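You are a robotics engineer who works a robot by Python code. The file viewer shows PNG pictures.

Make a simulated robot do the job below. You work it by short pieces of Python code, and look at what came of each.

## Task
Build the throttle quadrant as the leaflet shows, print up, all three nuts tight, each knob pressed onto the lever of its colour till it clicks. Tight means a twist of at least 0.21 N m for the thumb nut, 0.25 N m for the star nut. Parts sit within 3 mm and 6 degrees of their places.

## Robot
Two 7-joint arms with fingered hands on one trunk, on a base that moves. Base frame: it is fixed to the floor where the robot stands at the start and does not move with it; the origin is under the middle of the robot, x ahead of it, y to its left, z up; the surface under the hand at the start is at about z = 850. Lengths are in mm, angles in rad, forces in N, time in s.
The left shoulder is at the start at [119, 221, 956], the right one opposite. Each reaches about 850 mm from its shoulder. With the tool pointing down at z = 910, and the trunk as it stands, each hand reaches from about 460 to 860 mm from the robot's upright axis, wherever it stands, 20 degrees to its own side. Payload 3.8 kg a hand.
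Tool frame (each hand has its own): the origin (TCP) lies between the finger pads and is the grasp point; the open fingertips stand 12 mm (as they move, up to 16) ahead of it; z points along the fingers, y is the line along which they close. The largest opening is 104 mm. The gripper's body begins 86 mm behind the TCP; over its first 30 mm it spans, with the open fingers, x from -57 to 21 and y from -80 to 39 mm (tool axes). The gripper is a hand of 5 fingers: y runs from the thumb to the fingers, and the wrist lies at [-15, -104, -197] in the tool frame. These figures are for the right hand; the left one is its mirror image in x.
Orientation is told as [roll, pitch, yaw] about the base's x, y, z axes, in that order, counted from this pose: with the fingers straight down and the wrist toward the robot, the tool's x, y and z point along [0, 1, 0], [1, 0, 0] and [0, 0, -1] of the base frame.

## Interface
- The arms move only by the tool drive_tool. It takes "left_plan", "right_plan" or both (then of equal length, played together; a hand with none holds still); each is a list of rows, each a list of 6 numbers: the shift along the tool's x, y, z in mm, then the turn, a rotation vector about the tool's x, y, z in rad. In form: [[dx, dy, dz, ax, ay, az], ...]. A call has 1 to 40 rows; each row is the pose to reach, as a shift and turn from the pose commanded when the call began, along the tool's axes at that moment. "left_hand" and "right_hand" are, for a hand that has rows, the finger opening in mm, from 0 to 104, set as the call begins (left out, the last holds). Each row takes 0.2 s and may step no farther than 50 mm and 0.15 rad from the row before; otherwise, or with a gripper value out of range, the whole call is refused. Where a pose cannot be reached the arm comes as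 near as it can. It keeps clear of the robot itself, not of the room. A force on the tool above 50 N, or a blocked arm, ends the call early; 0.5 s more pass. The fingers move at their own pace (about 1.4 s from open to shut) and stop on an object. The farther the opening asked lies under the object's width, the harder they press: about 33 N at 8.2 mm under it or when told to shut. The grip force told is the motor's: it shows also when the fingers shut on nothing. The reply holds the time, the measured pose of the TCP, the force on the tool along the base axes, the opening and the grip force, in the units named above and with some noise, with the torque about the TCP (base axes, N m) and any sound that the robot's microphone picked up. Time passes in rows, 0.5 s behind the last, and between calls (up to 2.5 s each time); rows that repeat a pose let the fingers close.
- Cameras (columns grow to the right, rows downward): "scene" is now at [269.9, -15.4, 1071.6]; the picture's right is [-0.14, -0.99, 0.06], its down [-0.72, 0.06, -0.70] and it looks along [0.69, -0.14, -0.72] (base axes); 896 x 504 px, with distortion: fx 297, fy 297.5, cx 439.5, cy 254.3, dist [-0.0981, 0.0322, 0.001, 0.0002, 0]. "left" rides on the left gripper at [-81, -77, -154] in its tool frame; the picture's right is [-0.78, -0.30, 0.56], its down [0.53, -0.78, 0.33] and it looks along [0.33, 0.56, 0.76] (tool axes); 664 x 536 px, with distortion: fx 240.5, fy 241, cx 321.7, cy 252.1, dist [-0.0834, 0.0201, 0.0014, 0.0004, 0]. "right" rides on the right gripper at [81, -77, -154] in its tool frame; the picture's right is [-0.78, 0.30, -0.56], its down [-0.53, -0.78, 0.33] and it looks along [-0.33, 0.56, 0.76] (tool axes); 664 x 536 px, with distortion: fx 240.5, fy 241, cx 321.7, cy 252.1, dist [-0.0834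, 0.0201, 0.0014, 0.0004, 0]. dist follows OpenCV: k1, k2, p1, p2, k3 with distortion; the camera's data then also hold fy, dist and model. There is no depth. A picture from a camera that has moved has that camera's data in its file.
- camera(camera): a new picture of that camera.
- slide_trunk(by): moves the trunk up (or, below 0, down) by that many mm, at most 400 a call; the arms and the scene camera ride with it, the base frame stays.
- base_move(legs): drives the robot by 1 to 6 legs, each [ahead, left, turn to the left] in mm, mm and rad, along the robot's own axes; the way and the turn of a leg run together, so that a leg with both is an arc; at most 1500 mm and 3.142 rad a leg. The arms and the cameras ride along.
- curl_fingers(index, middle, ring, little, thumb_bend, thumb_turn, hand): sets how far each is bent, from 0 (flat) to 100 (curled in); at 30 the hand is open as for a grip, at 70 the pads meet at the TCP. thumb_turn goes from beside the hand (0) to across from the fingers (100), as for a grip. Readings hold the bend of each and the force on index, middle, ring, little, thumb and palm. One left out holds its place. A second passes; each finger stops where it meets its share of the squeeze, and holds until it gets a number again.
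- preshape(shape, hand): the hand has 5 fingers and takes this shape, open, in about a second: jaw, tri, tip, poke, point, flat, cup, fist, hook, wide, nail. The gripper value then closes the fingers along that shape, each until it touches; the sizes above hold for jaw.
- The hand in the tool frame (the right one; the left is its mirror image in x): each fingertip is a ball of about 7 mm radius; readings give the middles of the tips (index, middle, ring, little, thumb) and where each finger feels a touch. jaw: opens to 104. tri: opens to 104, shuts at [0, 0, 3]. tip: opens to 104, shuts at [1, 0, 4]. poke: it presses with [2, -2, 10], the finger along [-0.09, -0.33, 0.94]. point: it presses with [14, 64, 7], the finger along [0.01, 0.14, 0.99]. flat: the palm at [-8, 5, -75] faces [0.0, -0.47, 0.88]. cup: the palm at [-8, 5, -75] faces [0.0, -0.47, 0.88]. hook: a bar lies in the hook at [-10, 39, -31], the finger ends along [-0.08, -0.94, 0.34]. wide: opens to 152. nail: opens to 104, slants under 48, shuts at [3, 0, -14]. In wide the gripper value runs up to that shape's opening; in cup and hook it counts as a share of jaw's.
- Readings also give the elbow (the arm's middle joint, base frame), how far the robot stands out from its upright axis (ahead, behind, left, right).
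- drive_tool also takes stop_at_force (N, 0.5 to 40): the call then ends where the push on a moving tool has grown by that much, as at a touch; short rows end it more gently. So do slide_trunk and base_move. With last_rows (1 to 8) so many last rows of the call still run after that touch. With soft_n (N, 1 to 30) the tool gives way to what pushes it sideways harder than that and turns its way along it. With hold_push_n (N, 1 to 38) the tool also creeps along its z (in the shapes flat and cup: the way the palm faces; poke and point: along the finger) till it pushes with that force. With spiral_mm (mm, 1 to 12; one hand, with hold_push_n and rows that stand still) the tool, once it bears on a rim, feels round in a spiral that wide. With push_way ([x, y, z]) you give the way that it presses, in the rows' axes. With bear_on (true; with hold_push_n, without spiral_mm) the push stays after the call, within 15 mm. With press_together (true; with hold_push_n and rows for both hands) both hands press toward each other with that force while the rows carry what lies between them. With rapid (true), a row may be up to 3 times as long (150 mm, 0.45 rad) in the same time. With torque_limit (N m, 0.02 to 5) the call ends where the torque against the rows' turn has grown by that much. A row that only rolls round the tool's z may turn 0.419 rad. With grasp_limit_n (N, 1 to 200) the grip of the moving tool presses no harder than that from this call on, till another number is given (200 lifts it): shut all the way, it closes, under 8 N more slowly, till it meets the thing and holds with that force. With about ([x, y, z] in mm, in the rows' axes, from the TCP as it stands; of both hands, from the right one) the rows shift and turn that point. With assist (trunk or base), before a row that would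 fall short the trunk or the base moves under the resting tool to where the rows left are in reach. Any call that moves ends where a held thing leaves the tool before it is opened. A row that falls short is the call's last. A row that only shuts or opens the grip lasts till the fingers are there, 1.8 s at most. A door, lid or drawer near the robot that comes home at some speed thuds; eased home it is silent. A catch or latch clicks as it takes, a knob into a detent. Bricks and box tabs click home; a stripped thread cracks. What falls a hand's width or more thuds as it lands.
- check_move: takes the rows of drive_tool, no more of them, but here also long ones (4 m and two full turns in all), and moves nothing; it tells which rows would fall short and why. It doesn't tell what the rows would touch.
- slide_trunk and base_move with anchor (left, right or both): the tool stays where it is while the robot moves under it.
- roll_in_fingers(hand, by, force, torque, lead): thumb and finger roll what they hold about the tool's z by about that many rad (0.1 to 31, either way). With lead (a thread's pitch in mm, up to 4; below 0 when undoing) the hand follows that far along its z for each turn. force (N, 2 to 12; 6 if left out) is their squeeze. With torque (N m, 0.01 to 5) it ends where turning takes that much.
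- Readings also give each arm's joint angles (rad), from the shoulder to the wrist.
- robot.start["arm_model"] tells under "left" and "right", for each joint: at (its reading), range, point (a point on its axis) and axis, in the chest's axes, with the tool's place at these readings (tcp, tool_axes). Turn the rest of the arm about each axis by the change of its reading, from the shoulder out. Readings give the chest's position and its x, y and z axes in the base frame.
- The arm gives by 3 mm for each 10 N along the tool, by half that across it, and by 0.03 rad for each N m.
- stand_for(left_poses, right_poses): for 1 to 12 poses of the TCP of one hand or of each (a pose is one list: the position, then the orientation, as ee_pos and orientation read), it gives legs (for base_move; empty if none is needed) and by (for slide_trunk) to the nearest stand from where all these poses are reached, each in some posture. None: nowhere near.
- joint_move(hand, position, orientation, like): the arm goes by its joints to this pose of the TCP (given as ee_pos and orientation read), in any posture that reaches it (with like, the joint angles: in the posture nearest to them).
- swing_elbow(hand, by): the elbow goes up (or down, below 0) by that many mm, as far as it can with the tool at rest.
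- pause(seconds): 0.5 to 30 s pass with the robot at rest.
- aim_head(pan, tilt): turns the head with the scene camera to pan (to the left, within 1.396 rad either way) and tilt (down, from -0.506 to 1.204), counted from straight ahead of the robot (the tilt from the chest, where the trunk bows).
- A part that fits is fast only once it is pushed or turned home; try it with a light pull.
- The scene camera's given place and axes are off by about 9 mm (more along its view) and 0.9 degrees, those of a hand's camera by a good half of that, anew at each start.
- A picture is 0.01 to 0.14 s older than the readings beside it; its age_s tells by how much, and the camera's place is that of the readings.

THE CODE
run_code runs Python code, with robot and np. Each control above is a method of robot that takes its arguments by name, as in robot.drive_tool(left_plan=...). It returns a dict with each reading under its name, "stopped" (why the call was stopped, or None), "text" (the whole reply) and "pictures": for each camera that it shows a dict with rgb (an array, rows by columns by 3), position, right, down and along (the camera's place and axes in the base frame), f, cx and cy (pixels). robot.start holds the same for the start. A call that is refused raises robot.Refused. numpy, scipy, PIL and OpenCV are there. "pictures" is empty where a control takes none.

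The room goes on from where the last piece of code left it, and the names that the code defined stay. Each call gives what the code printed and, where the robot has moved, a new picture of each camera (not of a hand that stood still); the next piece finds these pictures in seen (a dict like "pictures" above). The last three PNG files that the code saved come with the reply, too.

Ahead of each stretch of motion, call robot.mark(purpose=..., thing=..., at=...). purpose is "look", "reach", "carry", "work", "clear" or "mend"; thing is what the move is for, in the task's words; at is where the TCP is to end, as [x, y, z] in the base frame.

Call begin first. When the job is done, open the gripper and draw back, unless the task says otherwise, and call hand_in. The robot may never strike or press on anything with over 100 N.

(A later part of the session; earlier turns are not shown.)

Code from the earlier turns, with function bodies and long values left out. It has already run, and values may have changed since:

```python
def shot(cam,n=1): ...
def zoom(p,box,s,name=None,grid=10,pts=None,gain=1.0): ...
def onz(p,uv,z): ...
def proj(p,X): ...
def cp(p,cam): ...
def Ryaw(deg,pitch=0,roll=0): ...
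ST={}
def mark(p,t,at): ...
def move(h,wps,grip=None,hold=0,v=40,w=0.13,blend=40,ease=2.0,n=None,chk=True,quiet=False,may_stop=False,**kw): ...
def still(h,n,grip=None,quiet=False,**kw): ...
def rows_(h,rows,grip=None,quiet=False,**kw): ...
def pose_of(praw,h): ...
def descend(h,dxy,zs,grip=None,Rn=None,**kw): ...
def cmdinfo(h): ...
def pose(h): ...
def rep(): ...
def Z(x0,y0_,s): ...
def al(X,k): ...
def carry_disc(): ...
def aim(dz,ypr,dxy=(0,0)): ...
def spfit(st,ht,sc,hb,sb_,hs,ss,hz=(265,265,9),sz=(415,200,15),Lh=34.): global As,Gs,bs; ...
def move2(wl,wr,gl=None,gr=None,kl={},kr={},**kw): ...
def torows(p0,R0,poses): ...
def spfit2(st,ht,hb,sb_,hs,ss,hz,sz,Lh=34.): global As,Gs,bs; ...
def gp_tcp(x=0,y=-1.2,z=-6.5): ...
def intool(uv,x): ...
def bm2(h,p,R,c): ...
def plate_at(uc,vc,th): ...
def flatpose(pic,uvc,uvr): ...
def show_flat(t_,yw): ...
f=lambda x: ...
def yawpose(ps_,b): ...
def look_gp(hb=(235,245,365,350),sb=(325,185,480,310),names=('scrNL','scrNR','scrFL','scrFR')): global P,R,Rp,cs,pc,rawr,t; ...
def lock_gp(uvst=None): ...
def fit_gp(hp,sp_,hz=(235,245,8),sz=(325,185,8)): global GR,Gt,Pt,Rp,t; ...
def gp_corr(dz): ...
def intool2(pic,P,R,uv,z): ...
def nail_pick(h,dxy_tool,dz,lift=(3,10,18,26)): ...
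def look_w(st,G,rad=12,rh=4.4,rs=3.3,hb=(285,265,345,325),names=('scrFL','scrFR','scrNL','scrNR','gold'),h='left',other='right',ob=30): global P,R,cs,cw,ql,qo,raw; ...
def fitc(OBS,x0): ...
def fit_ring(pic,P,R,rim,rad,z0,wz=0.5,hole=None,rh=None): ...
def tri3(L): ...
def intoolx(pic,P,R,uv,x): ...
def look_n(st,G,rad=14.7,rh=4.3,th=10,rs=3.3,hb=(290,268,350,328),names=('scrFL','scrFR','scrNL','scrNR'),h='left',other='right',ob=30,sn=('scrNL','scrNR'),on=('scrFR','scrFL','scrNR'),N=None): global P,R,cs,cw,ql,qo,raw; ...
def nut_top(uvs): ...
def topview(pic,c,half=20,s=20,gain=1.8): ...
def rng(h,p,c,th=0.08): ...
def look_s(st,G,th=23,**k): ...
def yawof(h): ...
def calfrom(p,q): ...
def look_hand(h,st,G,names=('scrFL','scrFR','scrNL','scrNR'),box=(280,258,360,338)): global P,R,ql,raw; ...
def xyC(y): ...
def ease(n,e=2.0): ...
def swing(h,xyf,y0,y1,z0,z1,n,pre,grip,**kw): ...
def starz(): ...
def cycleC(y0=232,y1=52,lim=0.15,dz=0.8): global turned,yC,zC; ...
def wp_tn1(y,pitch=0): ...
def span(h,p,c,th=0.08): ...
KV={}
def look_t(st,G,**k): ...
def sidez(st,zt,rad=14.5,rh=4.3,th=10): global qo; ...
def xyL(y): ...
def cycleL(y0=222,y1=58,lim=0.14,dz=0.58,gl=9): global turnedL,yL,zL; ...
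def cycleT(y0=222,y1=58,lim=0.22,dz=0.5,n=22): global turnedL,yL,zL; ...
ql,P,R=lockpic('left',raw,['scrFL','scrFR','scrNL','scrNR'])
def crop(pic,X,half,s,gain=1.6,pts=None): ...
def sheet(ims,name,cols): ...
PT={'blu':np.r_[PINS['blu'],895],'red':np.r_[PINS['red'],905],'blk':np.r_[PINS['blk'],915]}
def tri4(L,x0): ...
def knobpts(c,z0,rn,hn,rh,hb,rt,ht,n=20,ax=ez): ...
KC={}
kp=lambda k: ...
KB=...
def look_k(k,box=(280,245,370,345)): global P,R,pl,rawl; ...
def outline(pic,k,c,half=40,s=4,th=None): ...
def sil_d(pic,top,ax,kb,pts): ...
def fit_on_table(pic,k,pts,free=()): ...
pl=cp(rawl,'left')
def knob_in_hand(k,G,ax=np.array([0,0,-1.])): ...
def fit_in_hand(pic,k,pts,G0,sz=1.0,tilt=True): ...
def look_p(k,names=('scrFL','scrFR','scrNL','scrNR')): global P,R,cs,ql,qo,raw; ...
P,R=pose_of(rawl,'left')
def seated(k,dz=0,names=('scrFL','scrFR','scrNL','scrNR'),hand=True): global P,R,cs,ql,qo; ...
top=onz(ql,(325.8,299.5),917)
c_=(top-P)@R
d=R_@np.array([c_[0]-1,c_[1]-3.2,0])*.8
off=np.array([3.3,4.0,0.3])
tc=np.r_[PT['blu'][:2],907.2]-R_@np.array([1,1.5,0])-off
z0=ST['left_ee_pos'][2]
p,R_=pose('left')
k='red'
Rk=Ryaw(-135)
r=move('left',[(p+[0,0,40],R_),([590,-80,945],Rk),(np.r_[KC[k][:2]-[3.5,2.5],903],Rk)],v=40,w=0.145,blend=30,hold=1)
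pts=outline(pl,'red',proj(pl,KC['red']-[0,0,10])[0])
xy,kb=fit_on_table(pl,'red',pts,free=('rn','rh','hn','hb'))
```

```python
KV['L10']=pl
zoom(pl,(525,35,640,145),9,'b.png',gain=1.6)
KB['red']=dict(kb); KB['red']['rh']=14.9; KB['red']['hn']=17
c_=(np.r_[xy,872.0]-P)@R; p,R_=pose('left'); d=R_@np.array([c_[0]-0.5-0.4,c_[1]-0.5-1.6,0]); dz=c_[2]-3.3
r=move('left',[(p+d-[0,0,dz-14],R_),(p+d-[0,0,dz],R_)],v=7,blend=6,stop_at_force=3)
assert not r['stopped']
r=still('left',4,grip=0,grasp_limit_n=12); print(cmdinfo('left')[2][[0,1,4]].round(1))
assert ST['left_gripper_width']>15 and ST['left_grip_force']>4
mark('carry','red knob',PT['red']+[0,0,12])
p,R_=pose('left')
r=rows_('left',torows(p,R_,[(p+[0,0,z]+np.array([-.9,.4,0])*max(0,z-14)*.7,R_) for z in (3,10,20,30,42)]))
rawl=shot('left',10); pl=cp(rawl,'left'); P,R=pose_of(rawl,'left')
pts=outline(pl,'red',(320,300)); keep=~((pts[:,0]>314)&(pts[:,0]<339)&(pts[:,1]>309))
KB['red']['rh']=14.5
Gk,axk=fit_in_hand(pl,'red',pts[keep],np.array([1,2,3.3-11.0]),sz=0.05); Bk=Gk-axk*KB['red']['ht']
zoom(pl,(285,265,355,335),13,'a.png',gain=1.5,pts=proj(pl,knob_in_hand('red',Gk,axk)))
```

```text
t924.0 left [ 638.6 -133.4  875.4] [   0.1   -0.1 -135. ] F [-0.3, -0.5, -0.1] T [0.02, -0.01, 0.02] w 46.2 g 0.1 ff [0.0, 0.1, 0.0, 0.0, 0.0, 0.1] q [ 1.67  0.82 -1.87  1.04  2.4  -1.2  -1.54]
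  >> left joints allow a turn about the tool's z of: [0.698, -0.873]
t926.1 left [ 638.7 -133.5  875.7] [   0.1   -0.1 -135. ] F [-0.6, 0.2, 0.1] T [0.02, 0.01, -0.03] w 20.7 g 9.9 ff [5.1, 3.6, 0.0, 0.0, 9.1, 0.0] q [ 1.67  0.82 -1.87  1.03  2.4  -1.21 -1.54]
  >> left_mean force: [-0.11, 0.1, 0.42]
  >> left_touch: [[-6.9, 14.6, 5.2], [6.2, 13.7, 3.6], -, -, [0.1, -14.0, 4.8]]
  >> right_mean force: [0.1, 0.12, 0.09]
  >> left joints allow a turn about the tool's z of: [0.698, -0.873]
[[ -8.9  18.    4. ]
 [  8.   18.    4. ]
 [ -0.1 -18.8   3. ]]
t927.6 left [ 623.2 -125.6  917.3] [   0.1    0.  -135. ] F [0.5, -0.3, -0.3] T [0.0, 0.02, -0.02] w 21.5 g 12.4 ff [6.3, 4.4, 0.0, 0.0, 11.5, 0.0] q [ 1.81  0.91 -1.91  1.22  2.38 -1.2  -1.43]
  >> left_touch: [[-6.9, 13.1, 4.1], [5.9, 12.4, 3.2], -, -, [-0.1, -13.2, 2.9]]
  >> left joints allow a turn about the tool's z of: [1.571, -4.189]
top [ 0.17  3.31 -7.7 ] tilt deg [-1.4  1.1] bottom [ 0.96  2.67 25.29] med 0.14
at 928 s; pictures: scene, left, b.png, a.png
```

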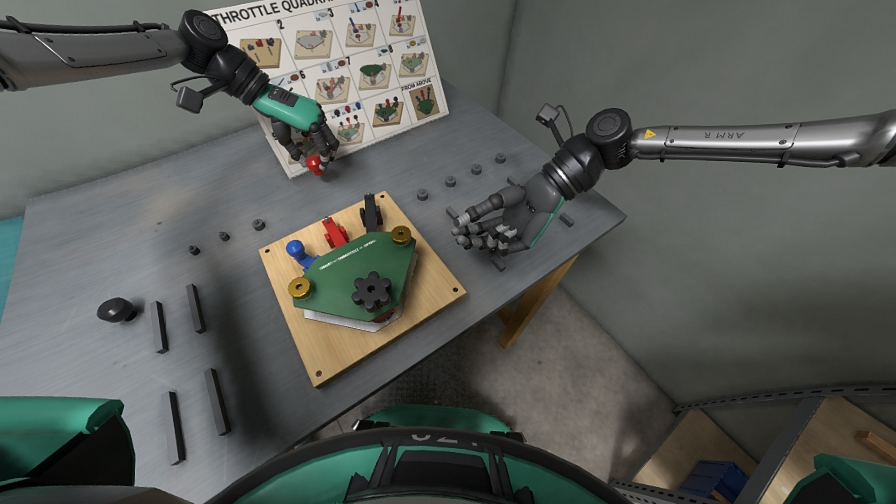

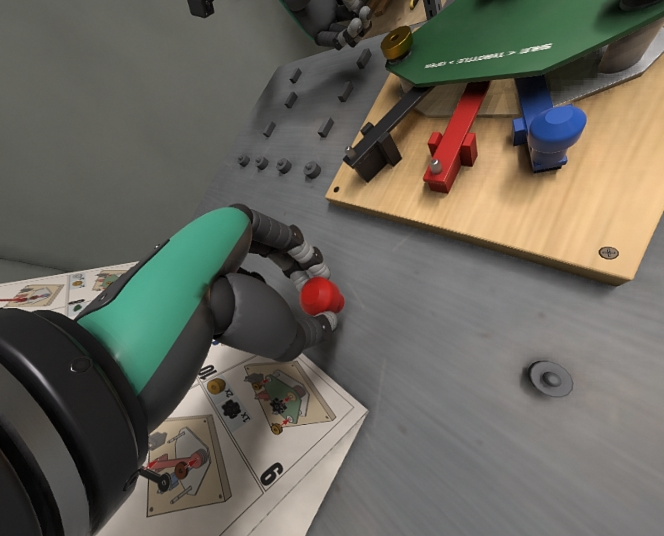

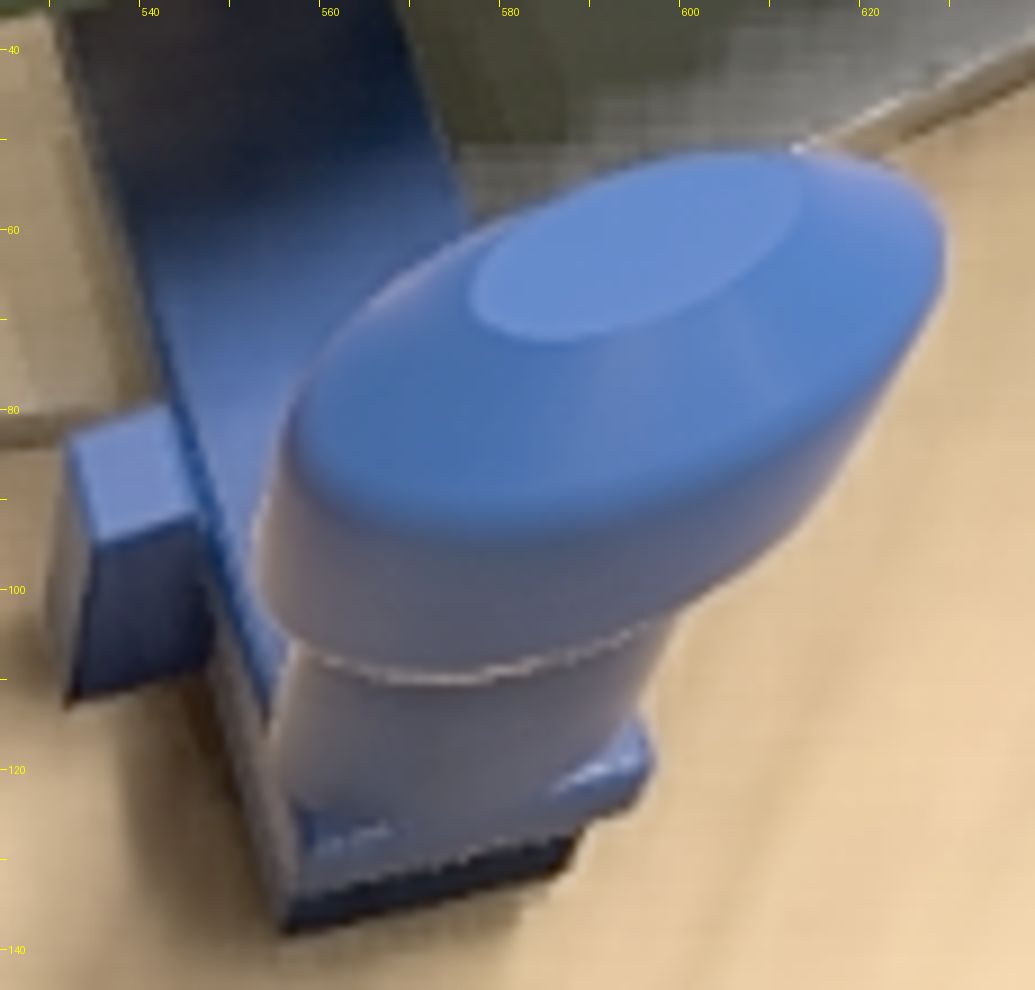

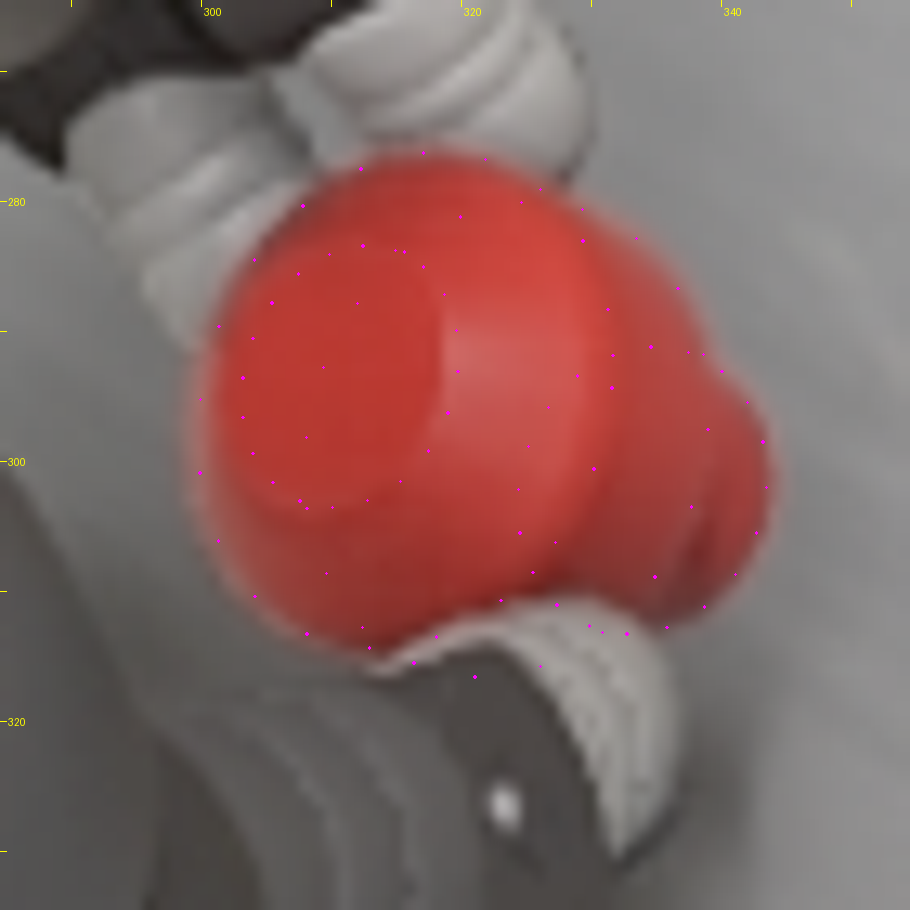

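```python
Rp=Ryaw(-140); tgt=PT['red']+[0,0,5.5]-Rp@Bk-[4.0,3.5,0]
r=move('left',[([570,-100,952],Rp),(tgt+[8,-4,20],Rp),(tgt+[0,0,9],Rp),(tgt,Rp)],v=30,blend=25,hold=2)
look_p('red')
```

```text
t929.7 left [497.3 -71.1 935.7] [  -0.1    0.2 -139.8] F [0.5, -0.1, 0.4] T [0.03, 0.02, 0.01] w 21.5 g 12.0 ff [6.4, 4.5, 0.0, 0.1, 11.3, 0.1] q [ 1.9   1.22 -1.91  1.87  2.19 -1.09 -1.16]
  >> left_mean force: [0.27, -0.49, -0.47]
  >> left_touch: [[-6.8, 12.9, 4.3], [6.0, 12.7, 2.8], -, -, [-0.5, -13.2, 2.7]]
  >> right_mean force: [-0.36, 0.46, 0.18]
  >> left joints allow a turn about the tool's z of: [2.443, -3.491]
relock [ 4.9  2.6 -0.6] [ 0.01 -0.04 -0.  ] res 0.37
bottom - pin top [-0.18  0.1   4.82] true-cmd [ 3.76  3.59 -0.51]
relock [-0.2 -0.   0.5] [-0.06  0.02  0.03] res 0.09
relock [ 2.9 -1.6  1.4] [-0.   -0.02 -0.02] res 0.39
at 930 s; pictures: scene, left, a.png, b.png, c.png
```

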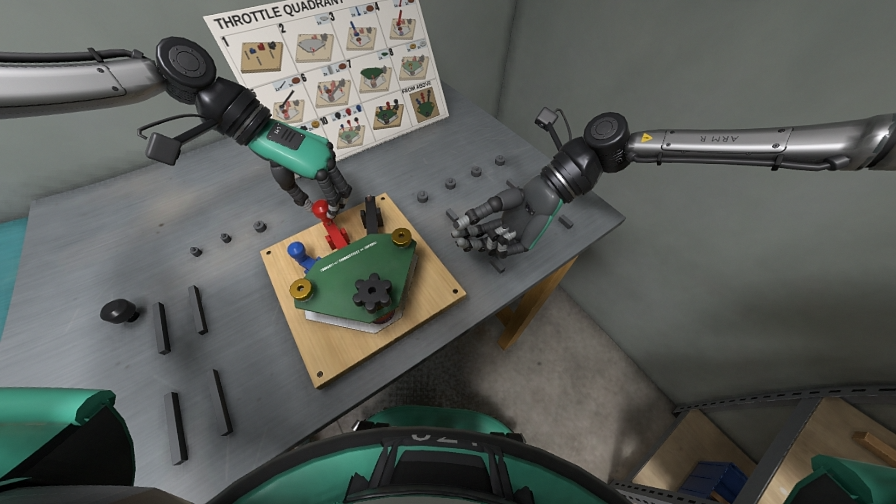

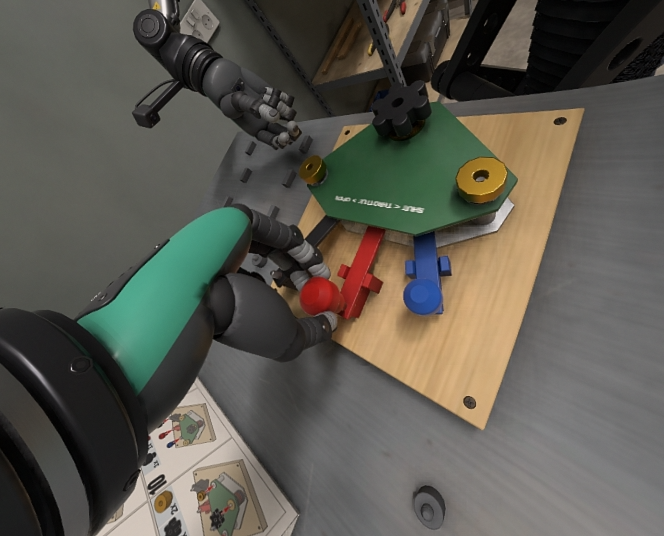

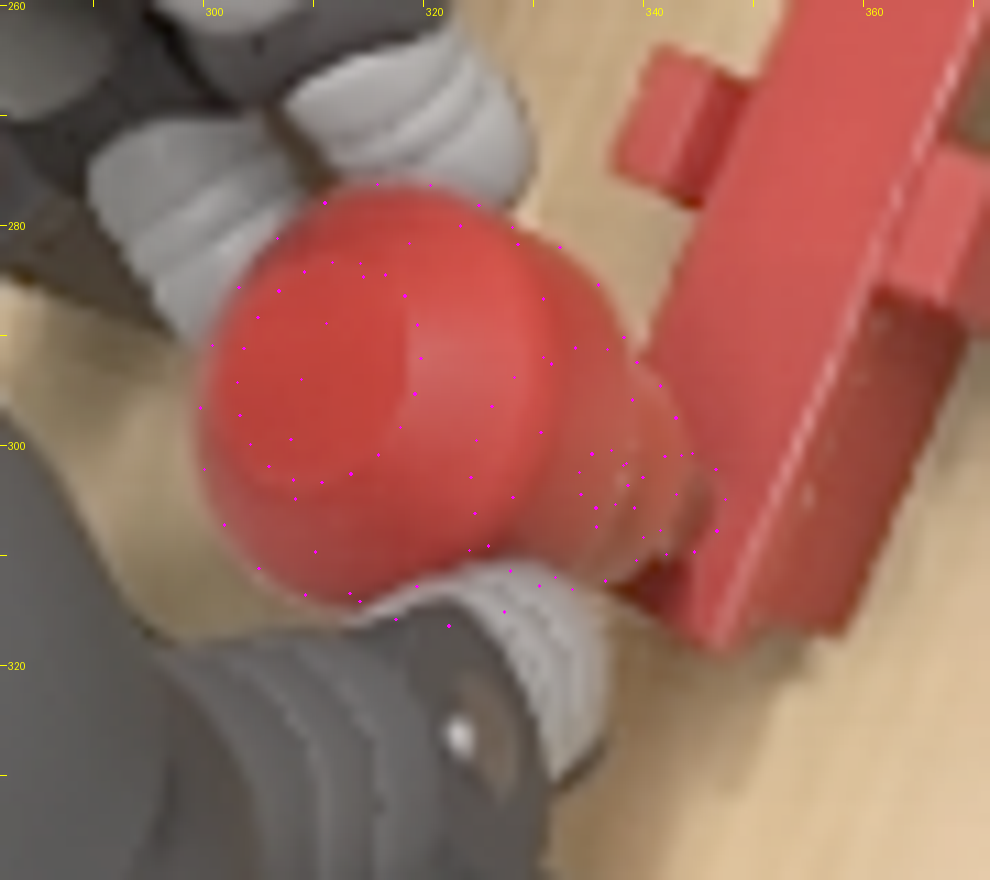

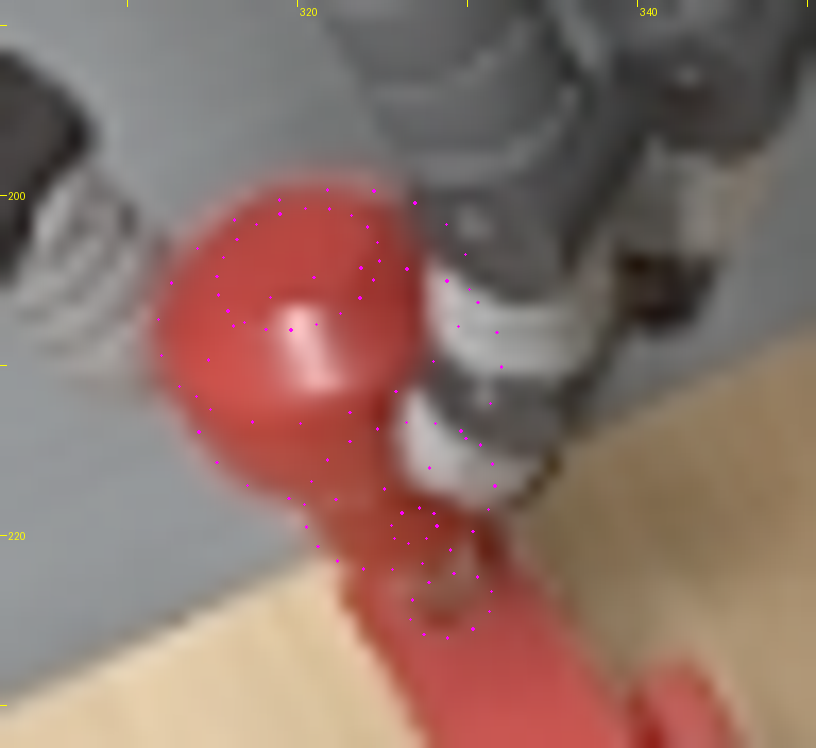

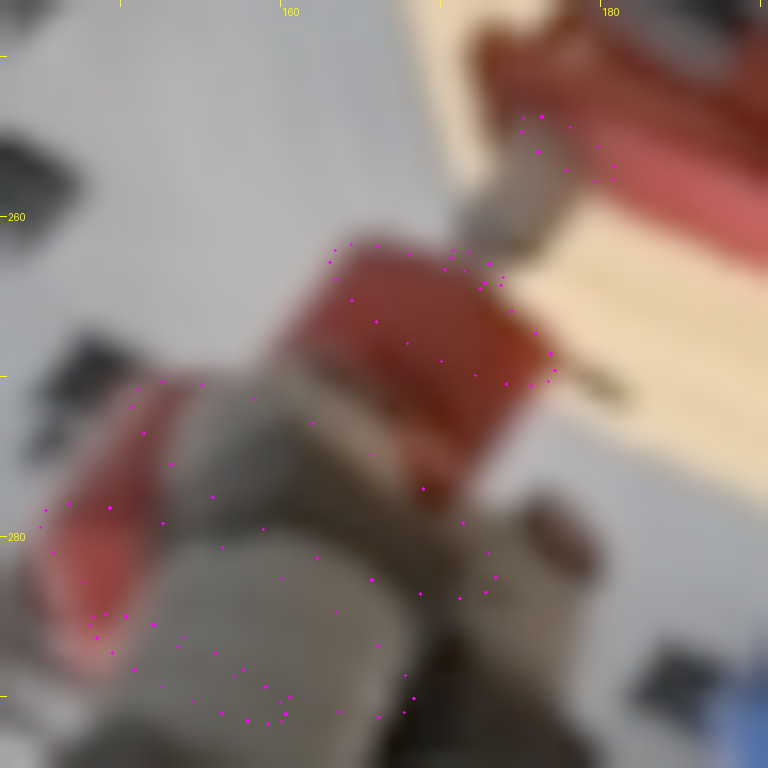

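```python
mark('work','red knob',pose('left')[0]-[0,0,17])
z0=pose('left')[0][2]
r=descend('left',(0.2,-0.3),[1.5]+list(1.5+np.arange(1,12)*1.5),stop_at_force=4)
print('went down',z0-pose('left')[0][2],r['left_fingertips']); look_p('red')
```

```text
t932.9 left [498.1 -72.7 920.5] [  -0.1    0.1 -139.8] F [1.3, -0.8, 1.8] T [-0.06, 0.06, 0.02] w 19.6 g 12.7 ff [6.3, 5.1, 0.0, 0.1, 11.1, 0.1] q [ 1.86  1.21 -1.92  1.86  2.18 -1.06 -1.18]
  >> left_touch: [[-8.5, 12.9, 4.2], [7.4, 13.7, 2.8], -, -, [0.2, -13.4, 2.7]]
  >> left joints allow a turn about the tool's z of: [2.443, -3.491]
  >> heard: snap
  >> stopped in row 12 (left hand): the force on the tool changed by as much as was asked; the commanded pose now lies on the row's line, as far along as the tool got
went down 15.54996015932852 [[-8.9, 15.9, 4.4], [8.9, 16.4, 3.5], [26.0, -3.8, -65.4], [36.5, -5.7, -70.0], [-0.2, -18.3, 3.2]]
relock [4.1 3.1 0.4] [ 0.02 -0.03 -0.01] res 0.37
bottom - pin top [  0.45  -0.64 -10.33] true-cmd [ 4.29  3.14 -0.12]
relock [-0.2 -0.   0.5] [-0.06  0.03  0.03] res 0.09
relock [ 2.8 -1.6  1.4] [-0.   -0.02 -0.02] res 0.38
at 933 s; pictures: scene, left, a.png, b.png, c.png
```

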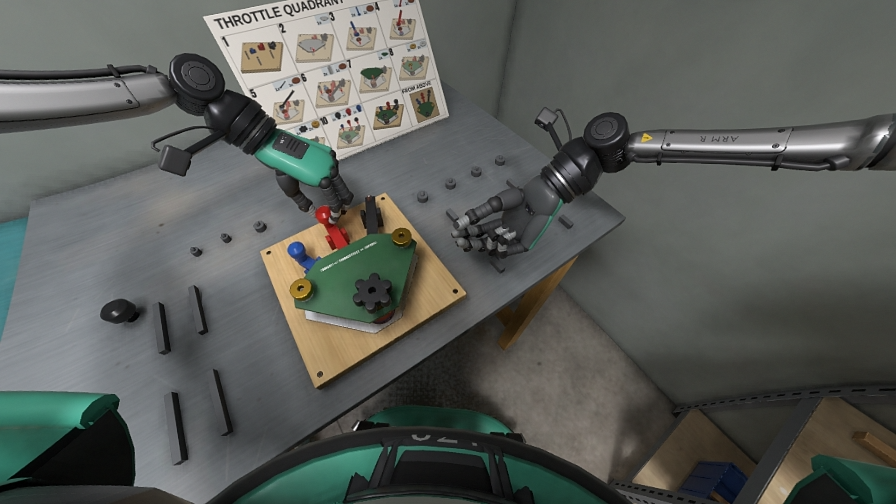

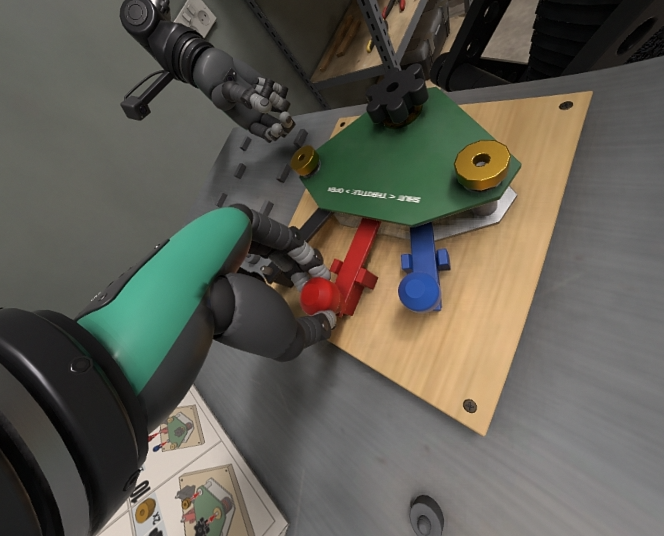

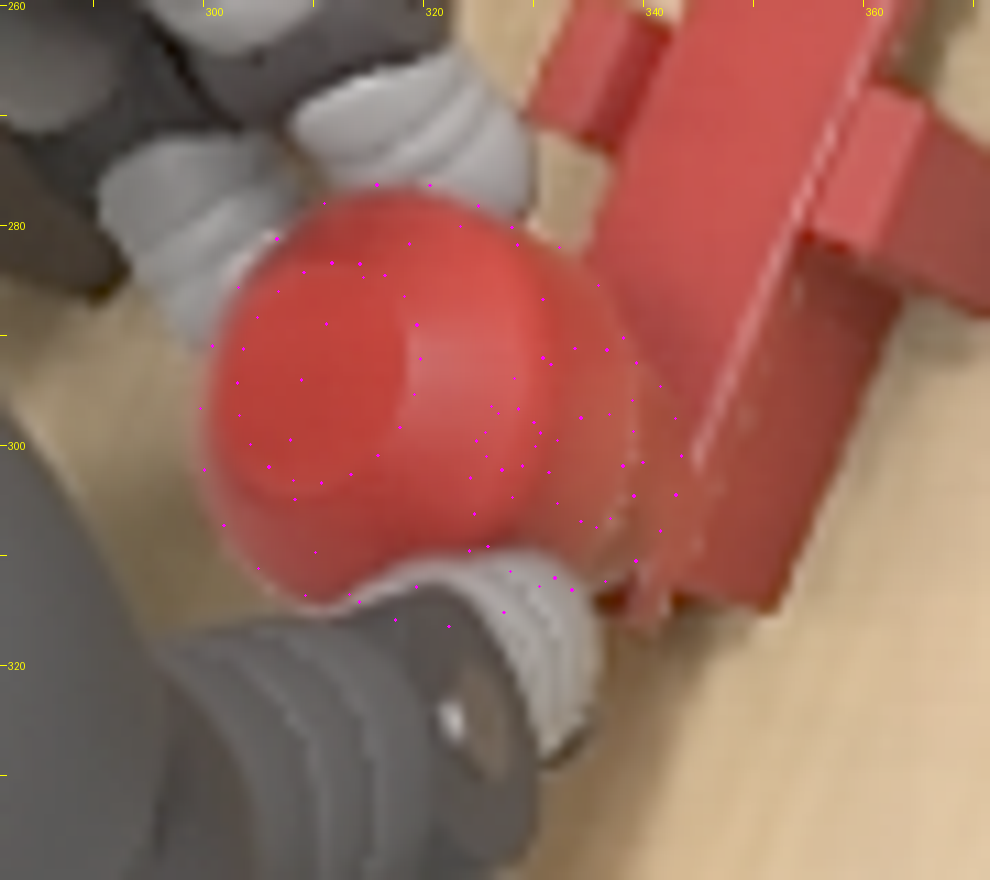

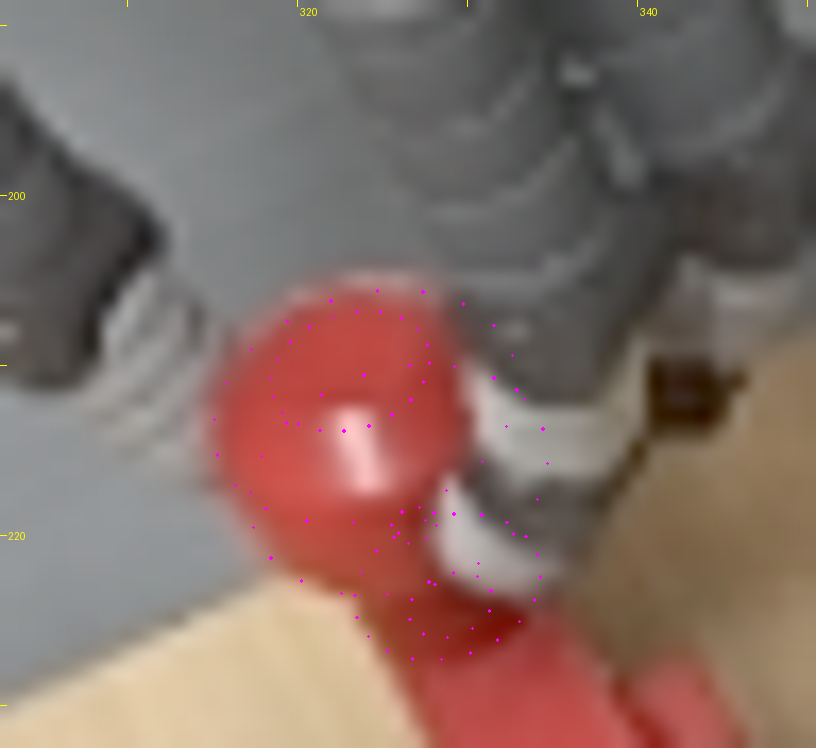

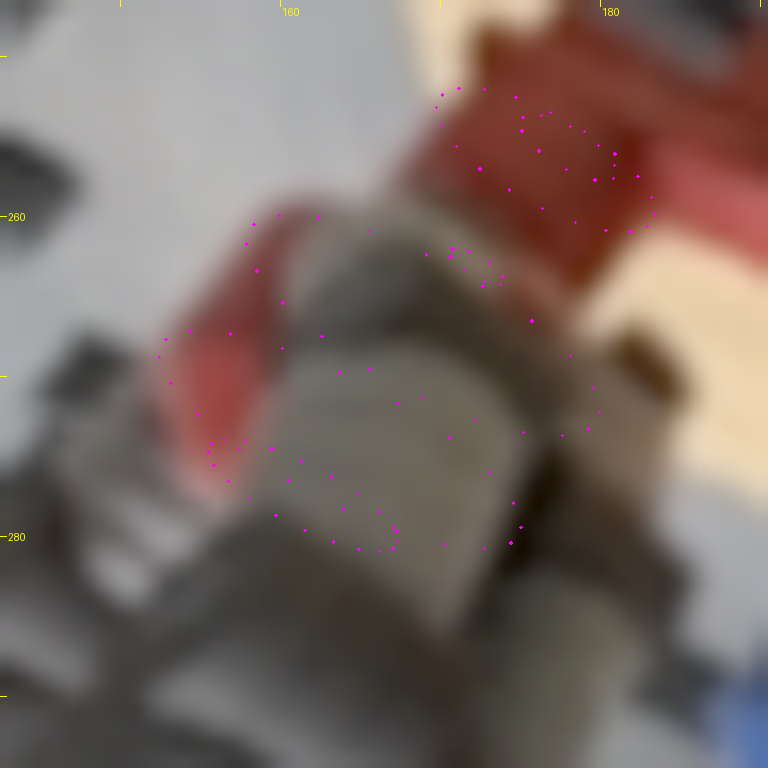

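```python
p,R_=pose('left')
r=descend('left',(0.3,-0.2),[0,1.2,2.4,3.4,3.4,3.4],grip=0,grasp_limit_n=22); zp=ST['left_ee_pos'][2]
r=descend('left',(0,0),[-2,-3.6,-4.8,-5.6,-5.6,-5.6]); print('rose',ST['left_ee_pos'][2]-zp)
look_p('red')
```

```text
t934.1 left [498.1 -72.7 920.1] [   0.1    0.1 -139.8] F [2.7, 2.0, 7.9] T [0.0, 0.03, 0.0] w 17.2 g 22.3 ff [11.1, 9.4, 0.0, 0.0, 22.0, 0.0] q [ 1.86  1.2  -1.91  1.86  2.18 -1.06 -1.18]
  >> left_mean force: [2.02, 2.07, 7.33]
  >> left_touch: [[-8.1, 13.1, 3.4], [7.3, 12.4, 3.3], -, -, [0.4, -13.3, 3.4]]
  >> right_mean force: [-0.32, -0.49, -0.51]
  >> left joints allow a turn about the tool's z of: [2.269, -3.491]
t935.4 left [497.4 -71.9 921. ] [  -0.2    0.1 -139.8] F [2.6, 0.0, -3.5] T [-0.04, 0.05, 0.02] w 16.8 g 22.2 ff [10.2, 9.6, 0.0, 0.0, 19.7, 0.0] q [ 1.86  1.21 -1.91  1.86  2.18 -1.06 -1.18]
  >> left_mean force: [2.59, 0.22, -2.94]
  >> left_touch: [[-8.2, 12.9, 3.8], [7.2, 12.8, 2.6], -, -, [-0.9, -13.4, 2.2]]
  >> right_mean force: [0.34, -0.08, -0.1]
  >> left joints allow a turn about the tool's z of: [2.443, -3.491]
rose 0.8999999999999773
relock [ 3.6  2.7 -0.1] [ 0.01 -0.03  0.01] res 0.31
bottom - pin top [ 0.38 -0.41 -9.46] true-cmd [ 3.96  3.47 -1.3 ]
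relock [-0.3 -0.   0.5] [-0.06  0.04  0.02] res 0.11
relock [ 2.9 -1.5  1.5] [ 0.   -0.02 -0.02] res 0.39
at 935 s; pictures: scene, a.png, b.png, c.png
```

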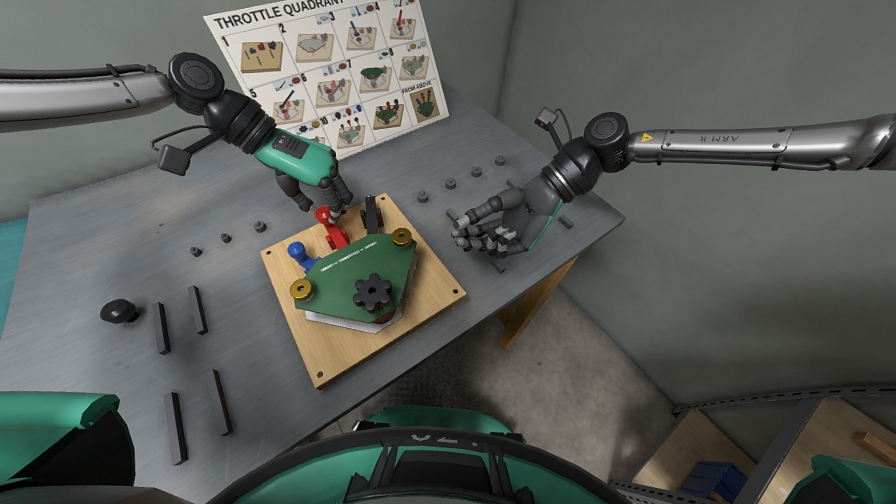

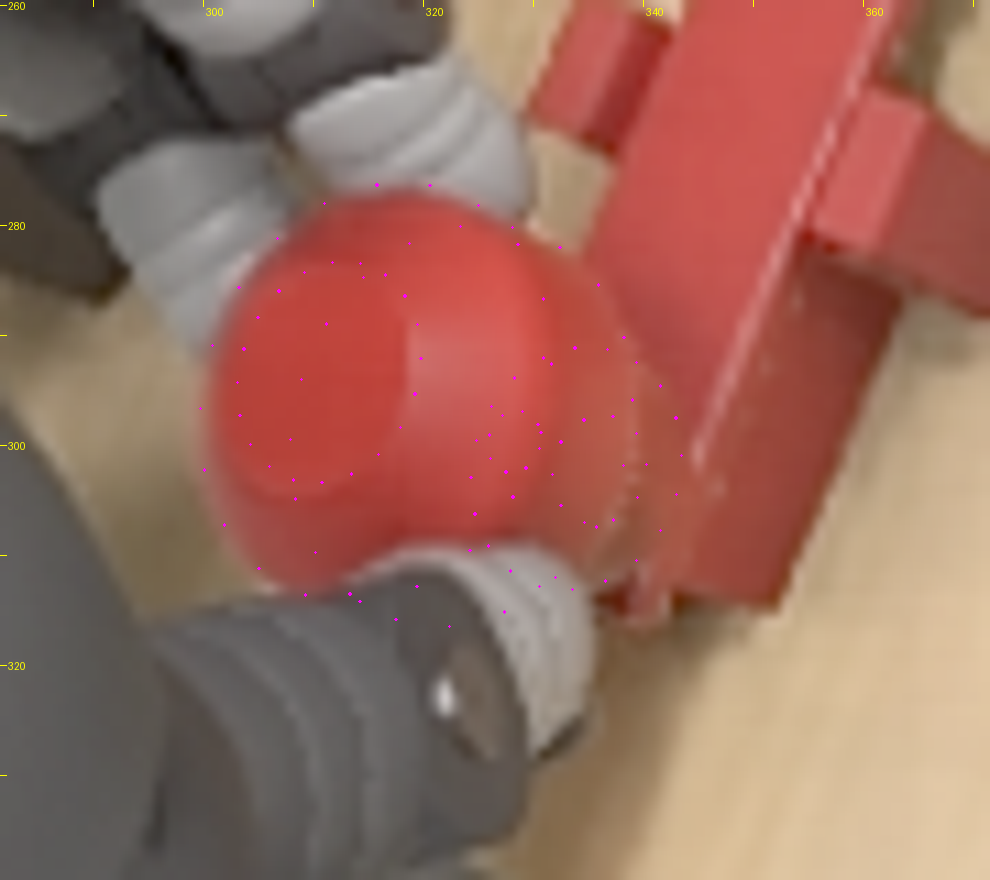

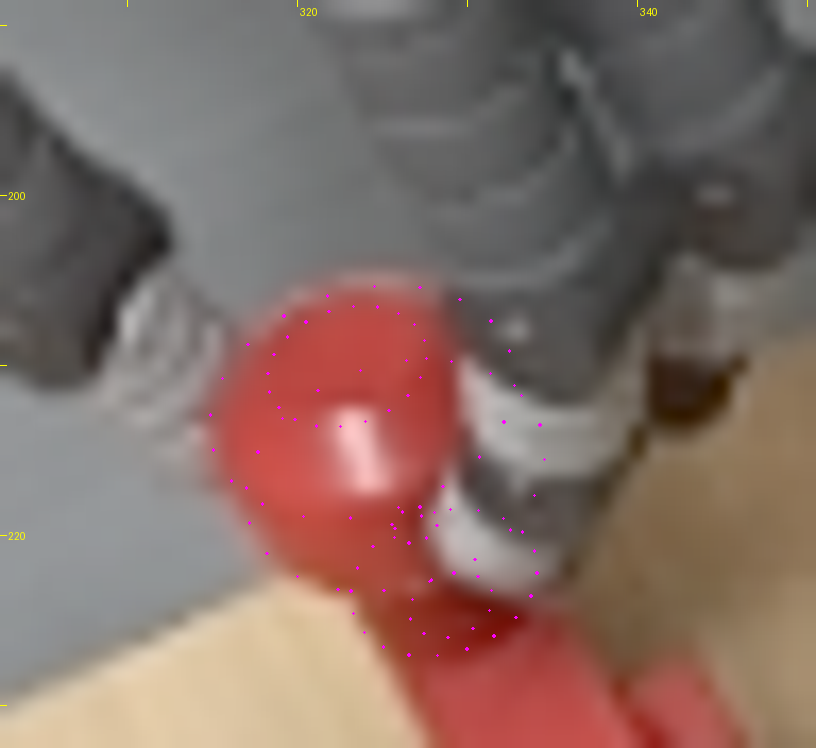

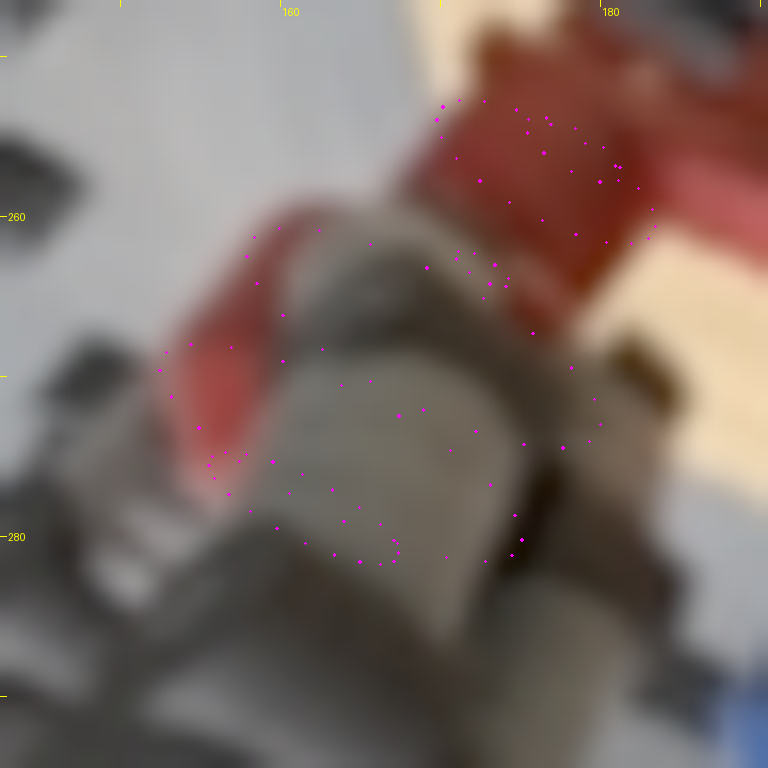

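```python
r=descend('left',(0.4,0),[1.4],quiet=True)
p,R_=pose('left'); mark('clear','red knob',p+[0,0,38])
r=still('left',2,grip=54,quiet=True)
k='blk'; mark('reach','black knob',np.r_[KC[k][:2],877]); Rk=Ryaw(-140)
r=move('left',[(p+[0,0,42],R_),([580,200,950],Rk),(np.r_[KC[k][:2]-[5,2],908],Rk)],v=45,w=0.145,blend=32,hold=1)
look_k(k,box=(290,255,380,350))
seated('red',hand=False)
```

```text
>> left_touch: [[-7.7, 12.5, 4.6], [7.1, 13.1, 2.7], -, -, [0.0, -13.0, 3.6]]
  >> left_mean force: [-0.09, -0.14, -0.83]
  >> right_mean force: [-0.17, 0.08, 0.04]
t940.3 left [598.3 257.  908.6] [  -0.1    0.1 -139.8] F [0.0, 0.5, -0.6] T [0.03, -0.01, -0.02] w 53.8 g 0.1 ff [0.1, 0.1, 0.0, 0.0, 0.1, 0.1] q [ 1.92  1.96 -1.89  1.7   2.09 -1.66 -1.85]
  >> left joints allow a turn about the tool's z of: [1.571, -4.189]
relock [-0.2 -0.1  0.3] [-0.06  0.03 -0.01] res 0.06
relock [ 2.8 -1.4  1.6] [ 0.   -0.02 -0.02] res 0.39
at 940 s; pictures: scene, left, a.png, b.png, c.png
```

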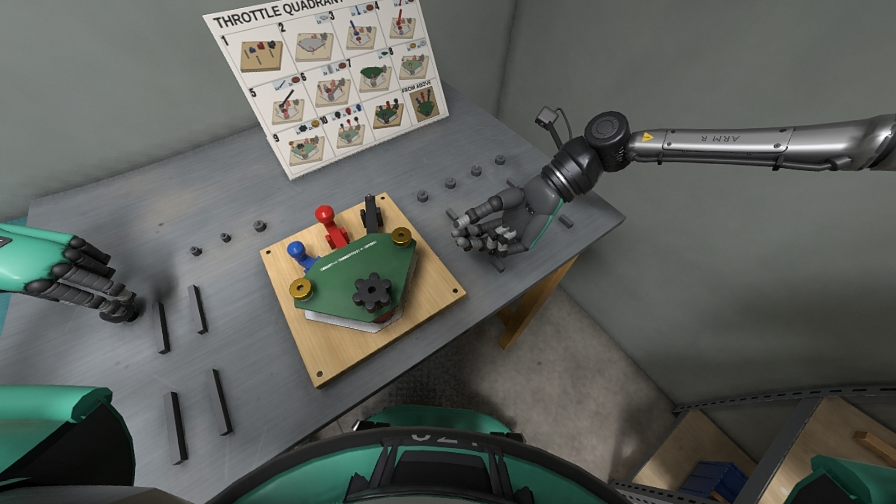

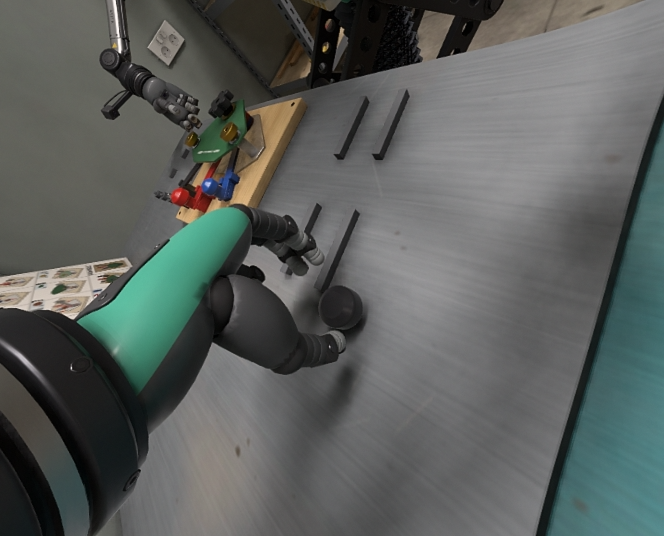

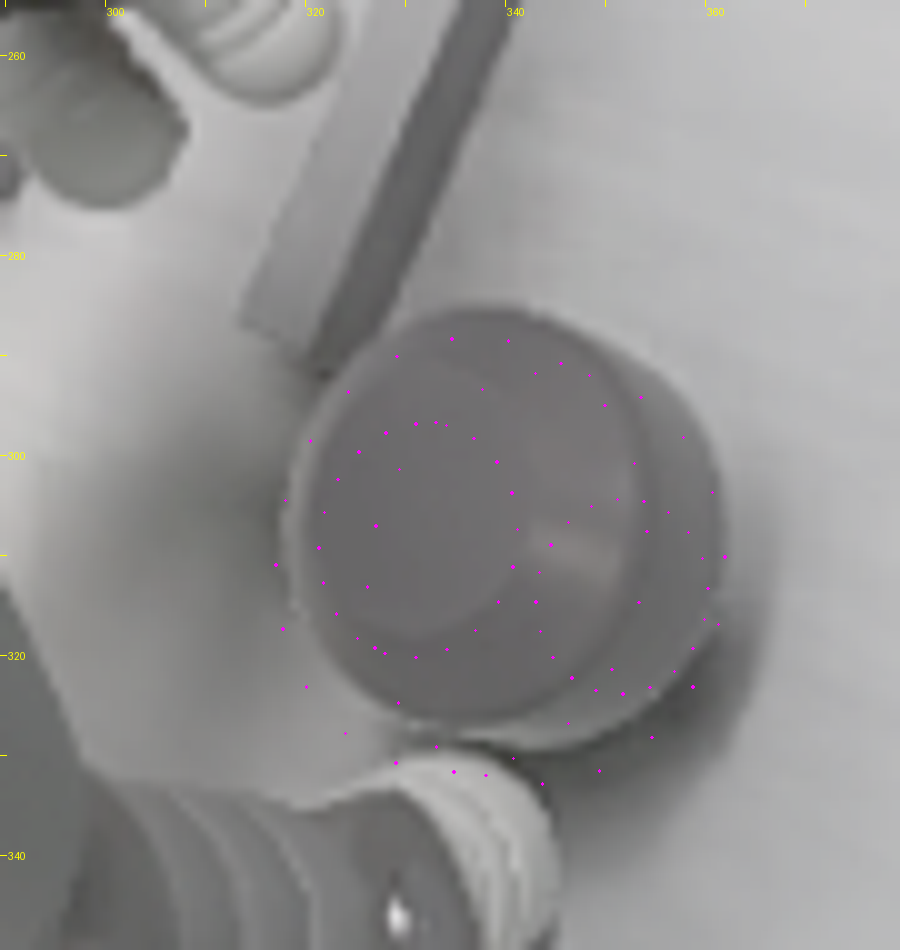

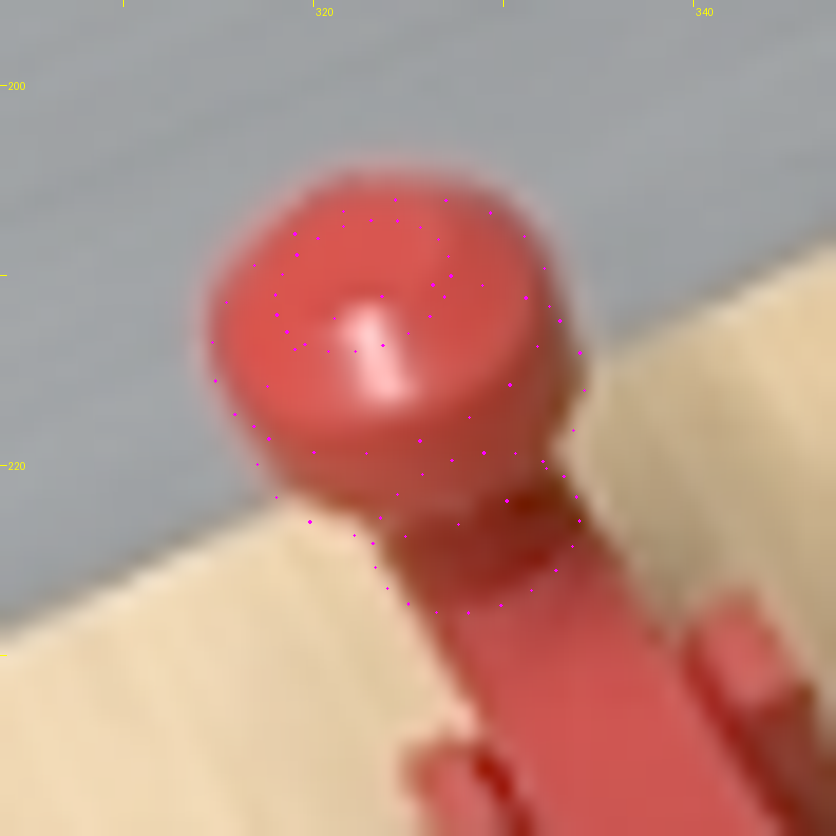

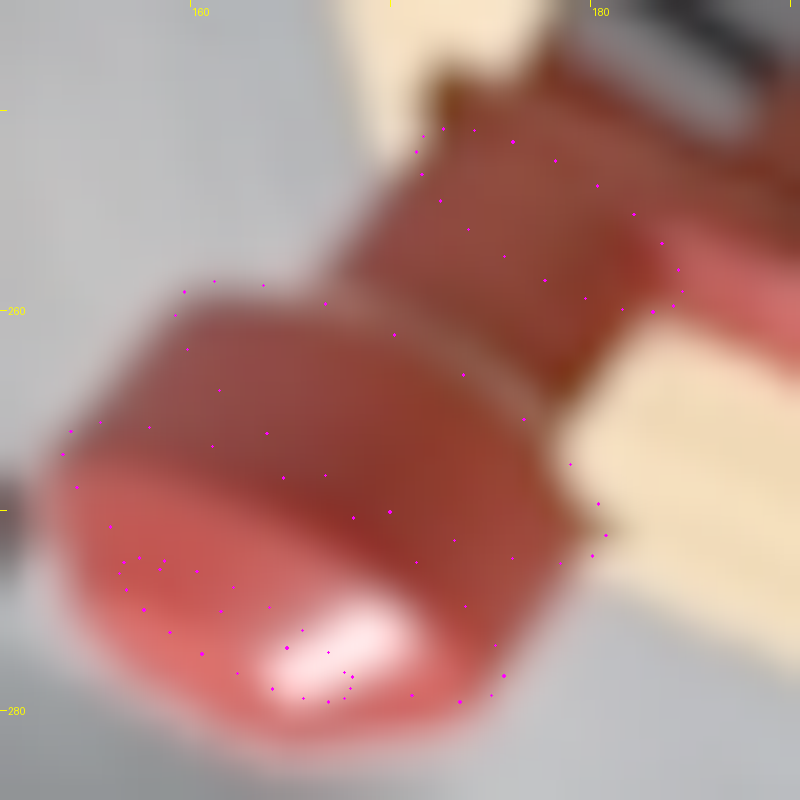

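```python
zl=Z(290,255,10)
pts=np.array([zl(*q) for q in [(480,302),(560,318),(620,345),(680,388),(712,450),(726,520),(715,615),(670,690),(610,733),(540,750),(450,738),(380,717),(325,665),(292,590),(285,510),(305,425),(360,355),(420,315)]])
KB['blk']=dict(rn=9,hn=17,rh=18,hb=32,rt=11,ht=38)
xy,kb=fit_on_table(pl,'blk',pts,free=('rh','hn','hb')); KB['blk']=dict(kb)
zoom(pl,(305,275,375,340),13,'b.png',gain=2.3,pts=np.r_[proj(pl,knobpts(xy,850,**kb))])
hm=(kb['hn']+kb['hb'])/2; c_=(np.r_[xy,850+hm]-P)@R; print(c_,hm)
p,R_=pose('left'); d=R_@np.array([c_[0]-0.9,c_[1]-2.0,0]); dz=c_[2]-3.3
r=move('left',[(p+d-[0,0,dz-16],R_),(p+d-[0,0,dz],R_)],v=7,blend=6,stop_at_force=3)
assert not r['stopped']
r=still('left',4,grip=0,grasp_limit_n=12); print(cmdinfo('left')[2][[0,1,4]].round(1))
assert ST['left_gripper_width']>22 and ST['left_grip_force']>4
mark('carry','black knob',PT['blk']+[0,0,14])
p,R_=pose('left')
r=rows_('left',torows(p,R_,[(p+[0,0,z]+np.array([-.1,-1,0])*max(0,z-14)*.7,R_) for z in (3,10,20,30,42)]))
rawl=shot('left',10); pl=cp(rawl,'left'); P,R=pose_of(rawl,'left')
Gk=np.array([0.9,2.3,3.3-(kb['ht']-hm)]); axk=np.array([0,0,-1.])
zoom(pl,(280,260,355,335),13,'a.png',gain=2.3,pts=proj(pl,knob_in_hand('blk',Gk,axk)))
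```

```text
rms 0.2 [600.1 259.1  18.1  17.3  31.6]
[ 0.87 -0.71 33.26] 24.487846112399623
t942.2 left [599.5 258.9 877.6] [  -0.1    0.2 -139.8] F [0.7, -0.4, 0.3] T [0.01, 0.0, 0.0] w 53.8 g 0.1 ff [0.1, 0.0, 0.0, 0.0, 0.0, 0.1] q [ 1.9   1.94 -1.96  1.66  2.09 -1.59 -1.91]
  >> left joints allow a turn about the tool's z of: [1.571, -4.363]
t944.3 left [599.5 259.  877.8] [  -0.1    0.2 -139.8] F [-0.6, 0.8, 0.6] T [-0.02, 0.02, 0.0] w 26.5 g 10.1 ff [5.7, 3.6, 0.0, 0.0, 9.3, 0.0] q [ 1.9   1.94 -1.96  1.66  2.09 -1.59 -1.91]
  >> left_mean force: [-0.08, -0.01, 0.05]
  >> left_touch: [[-7.6, 14.7, 5.9], [6.5, 14.3, 3.8], -, -, [-0.2, -18.1, 2.9]]
  >> right_mean force: [0.11, -0.11, 0.03]
  >> left joints allow a turn about the tool's z of: [1.571, -4.363]
[[ -9.2  20.    4.2]
 [  9.3  20.    4.2]
 [  0.  -24.1   3.2]]
t946.0 left [598.1 239.9 918.9] [  -0.1    0.2 -139.8] F [0.3, 0.5, 1.0] T [0.03, -0.03, -0.01] w 26.0 g 12.5 ff [6.4, 4.4, 0.1, 0.0, 11.1, 0.0] q [ 1.9   1.94 -1.85  1.72  2.11 -1.65 -1.8 ]
  >> left_touch: [[-6.8, 15.2, 4.9], [7.7, 15.5, 3.8], -, -, [-0.1, -17.8, 2.9]]
  >> left joints allow a turn about the tool's z of: [1.571, -4.189]
at 946 s; pictures: scene, left, b.png, a.png
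```

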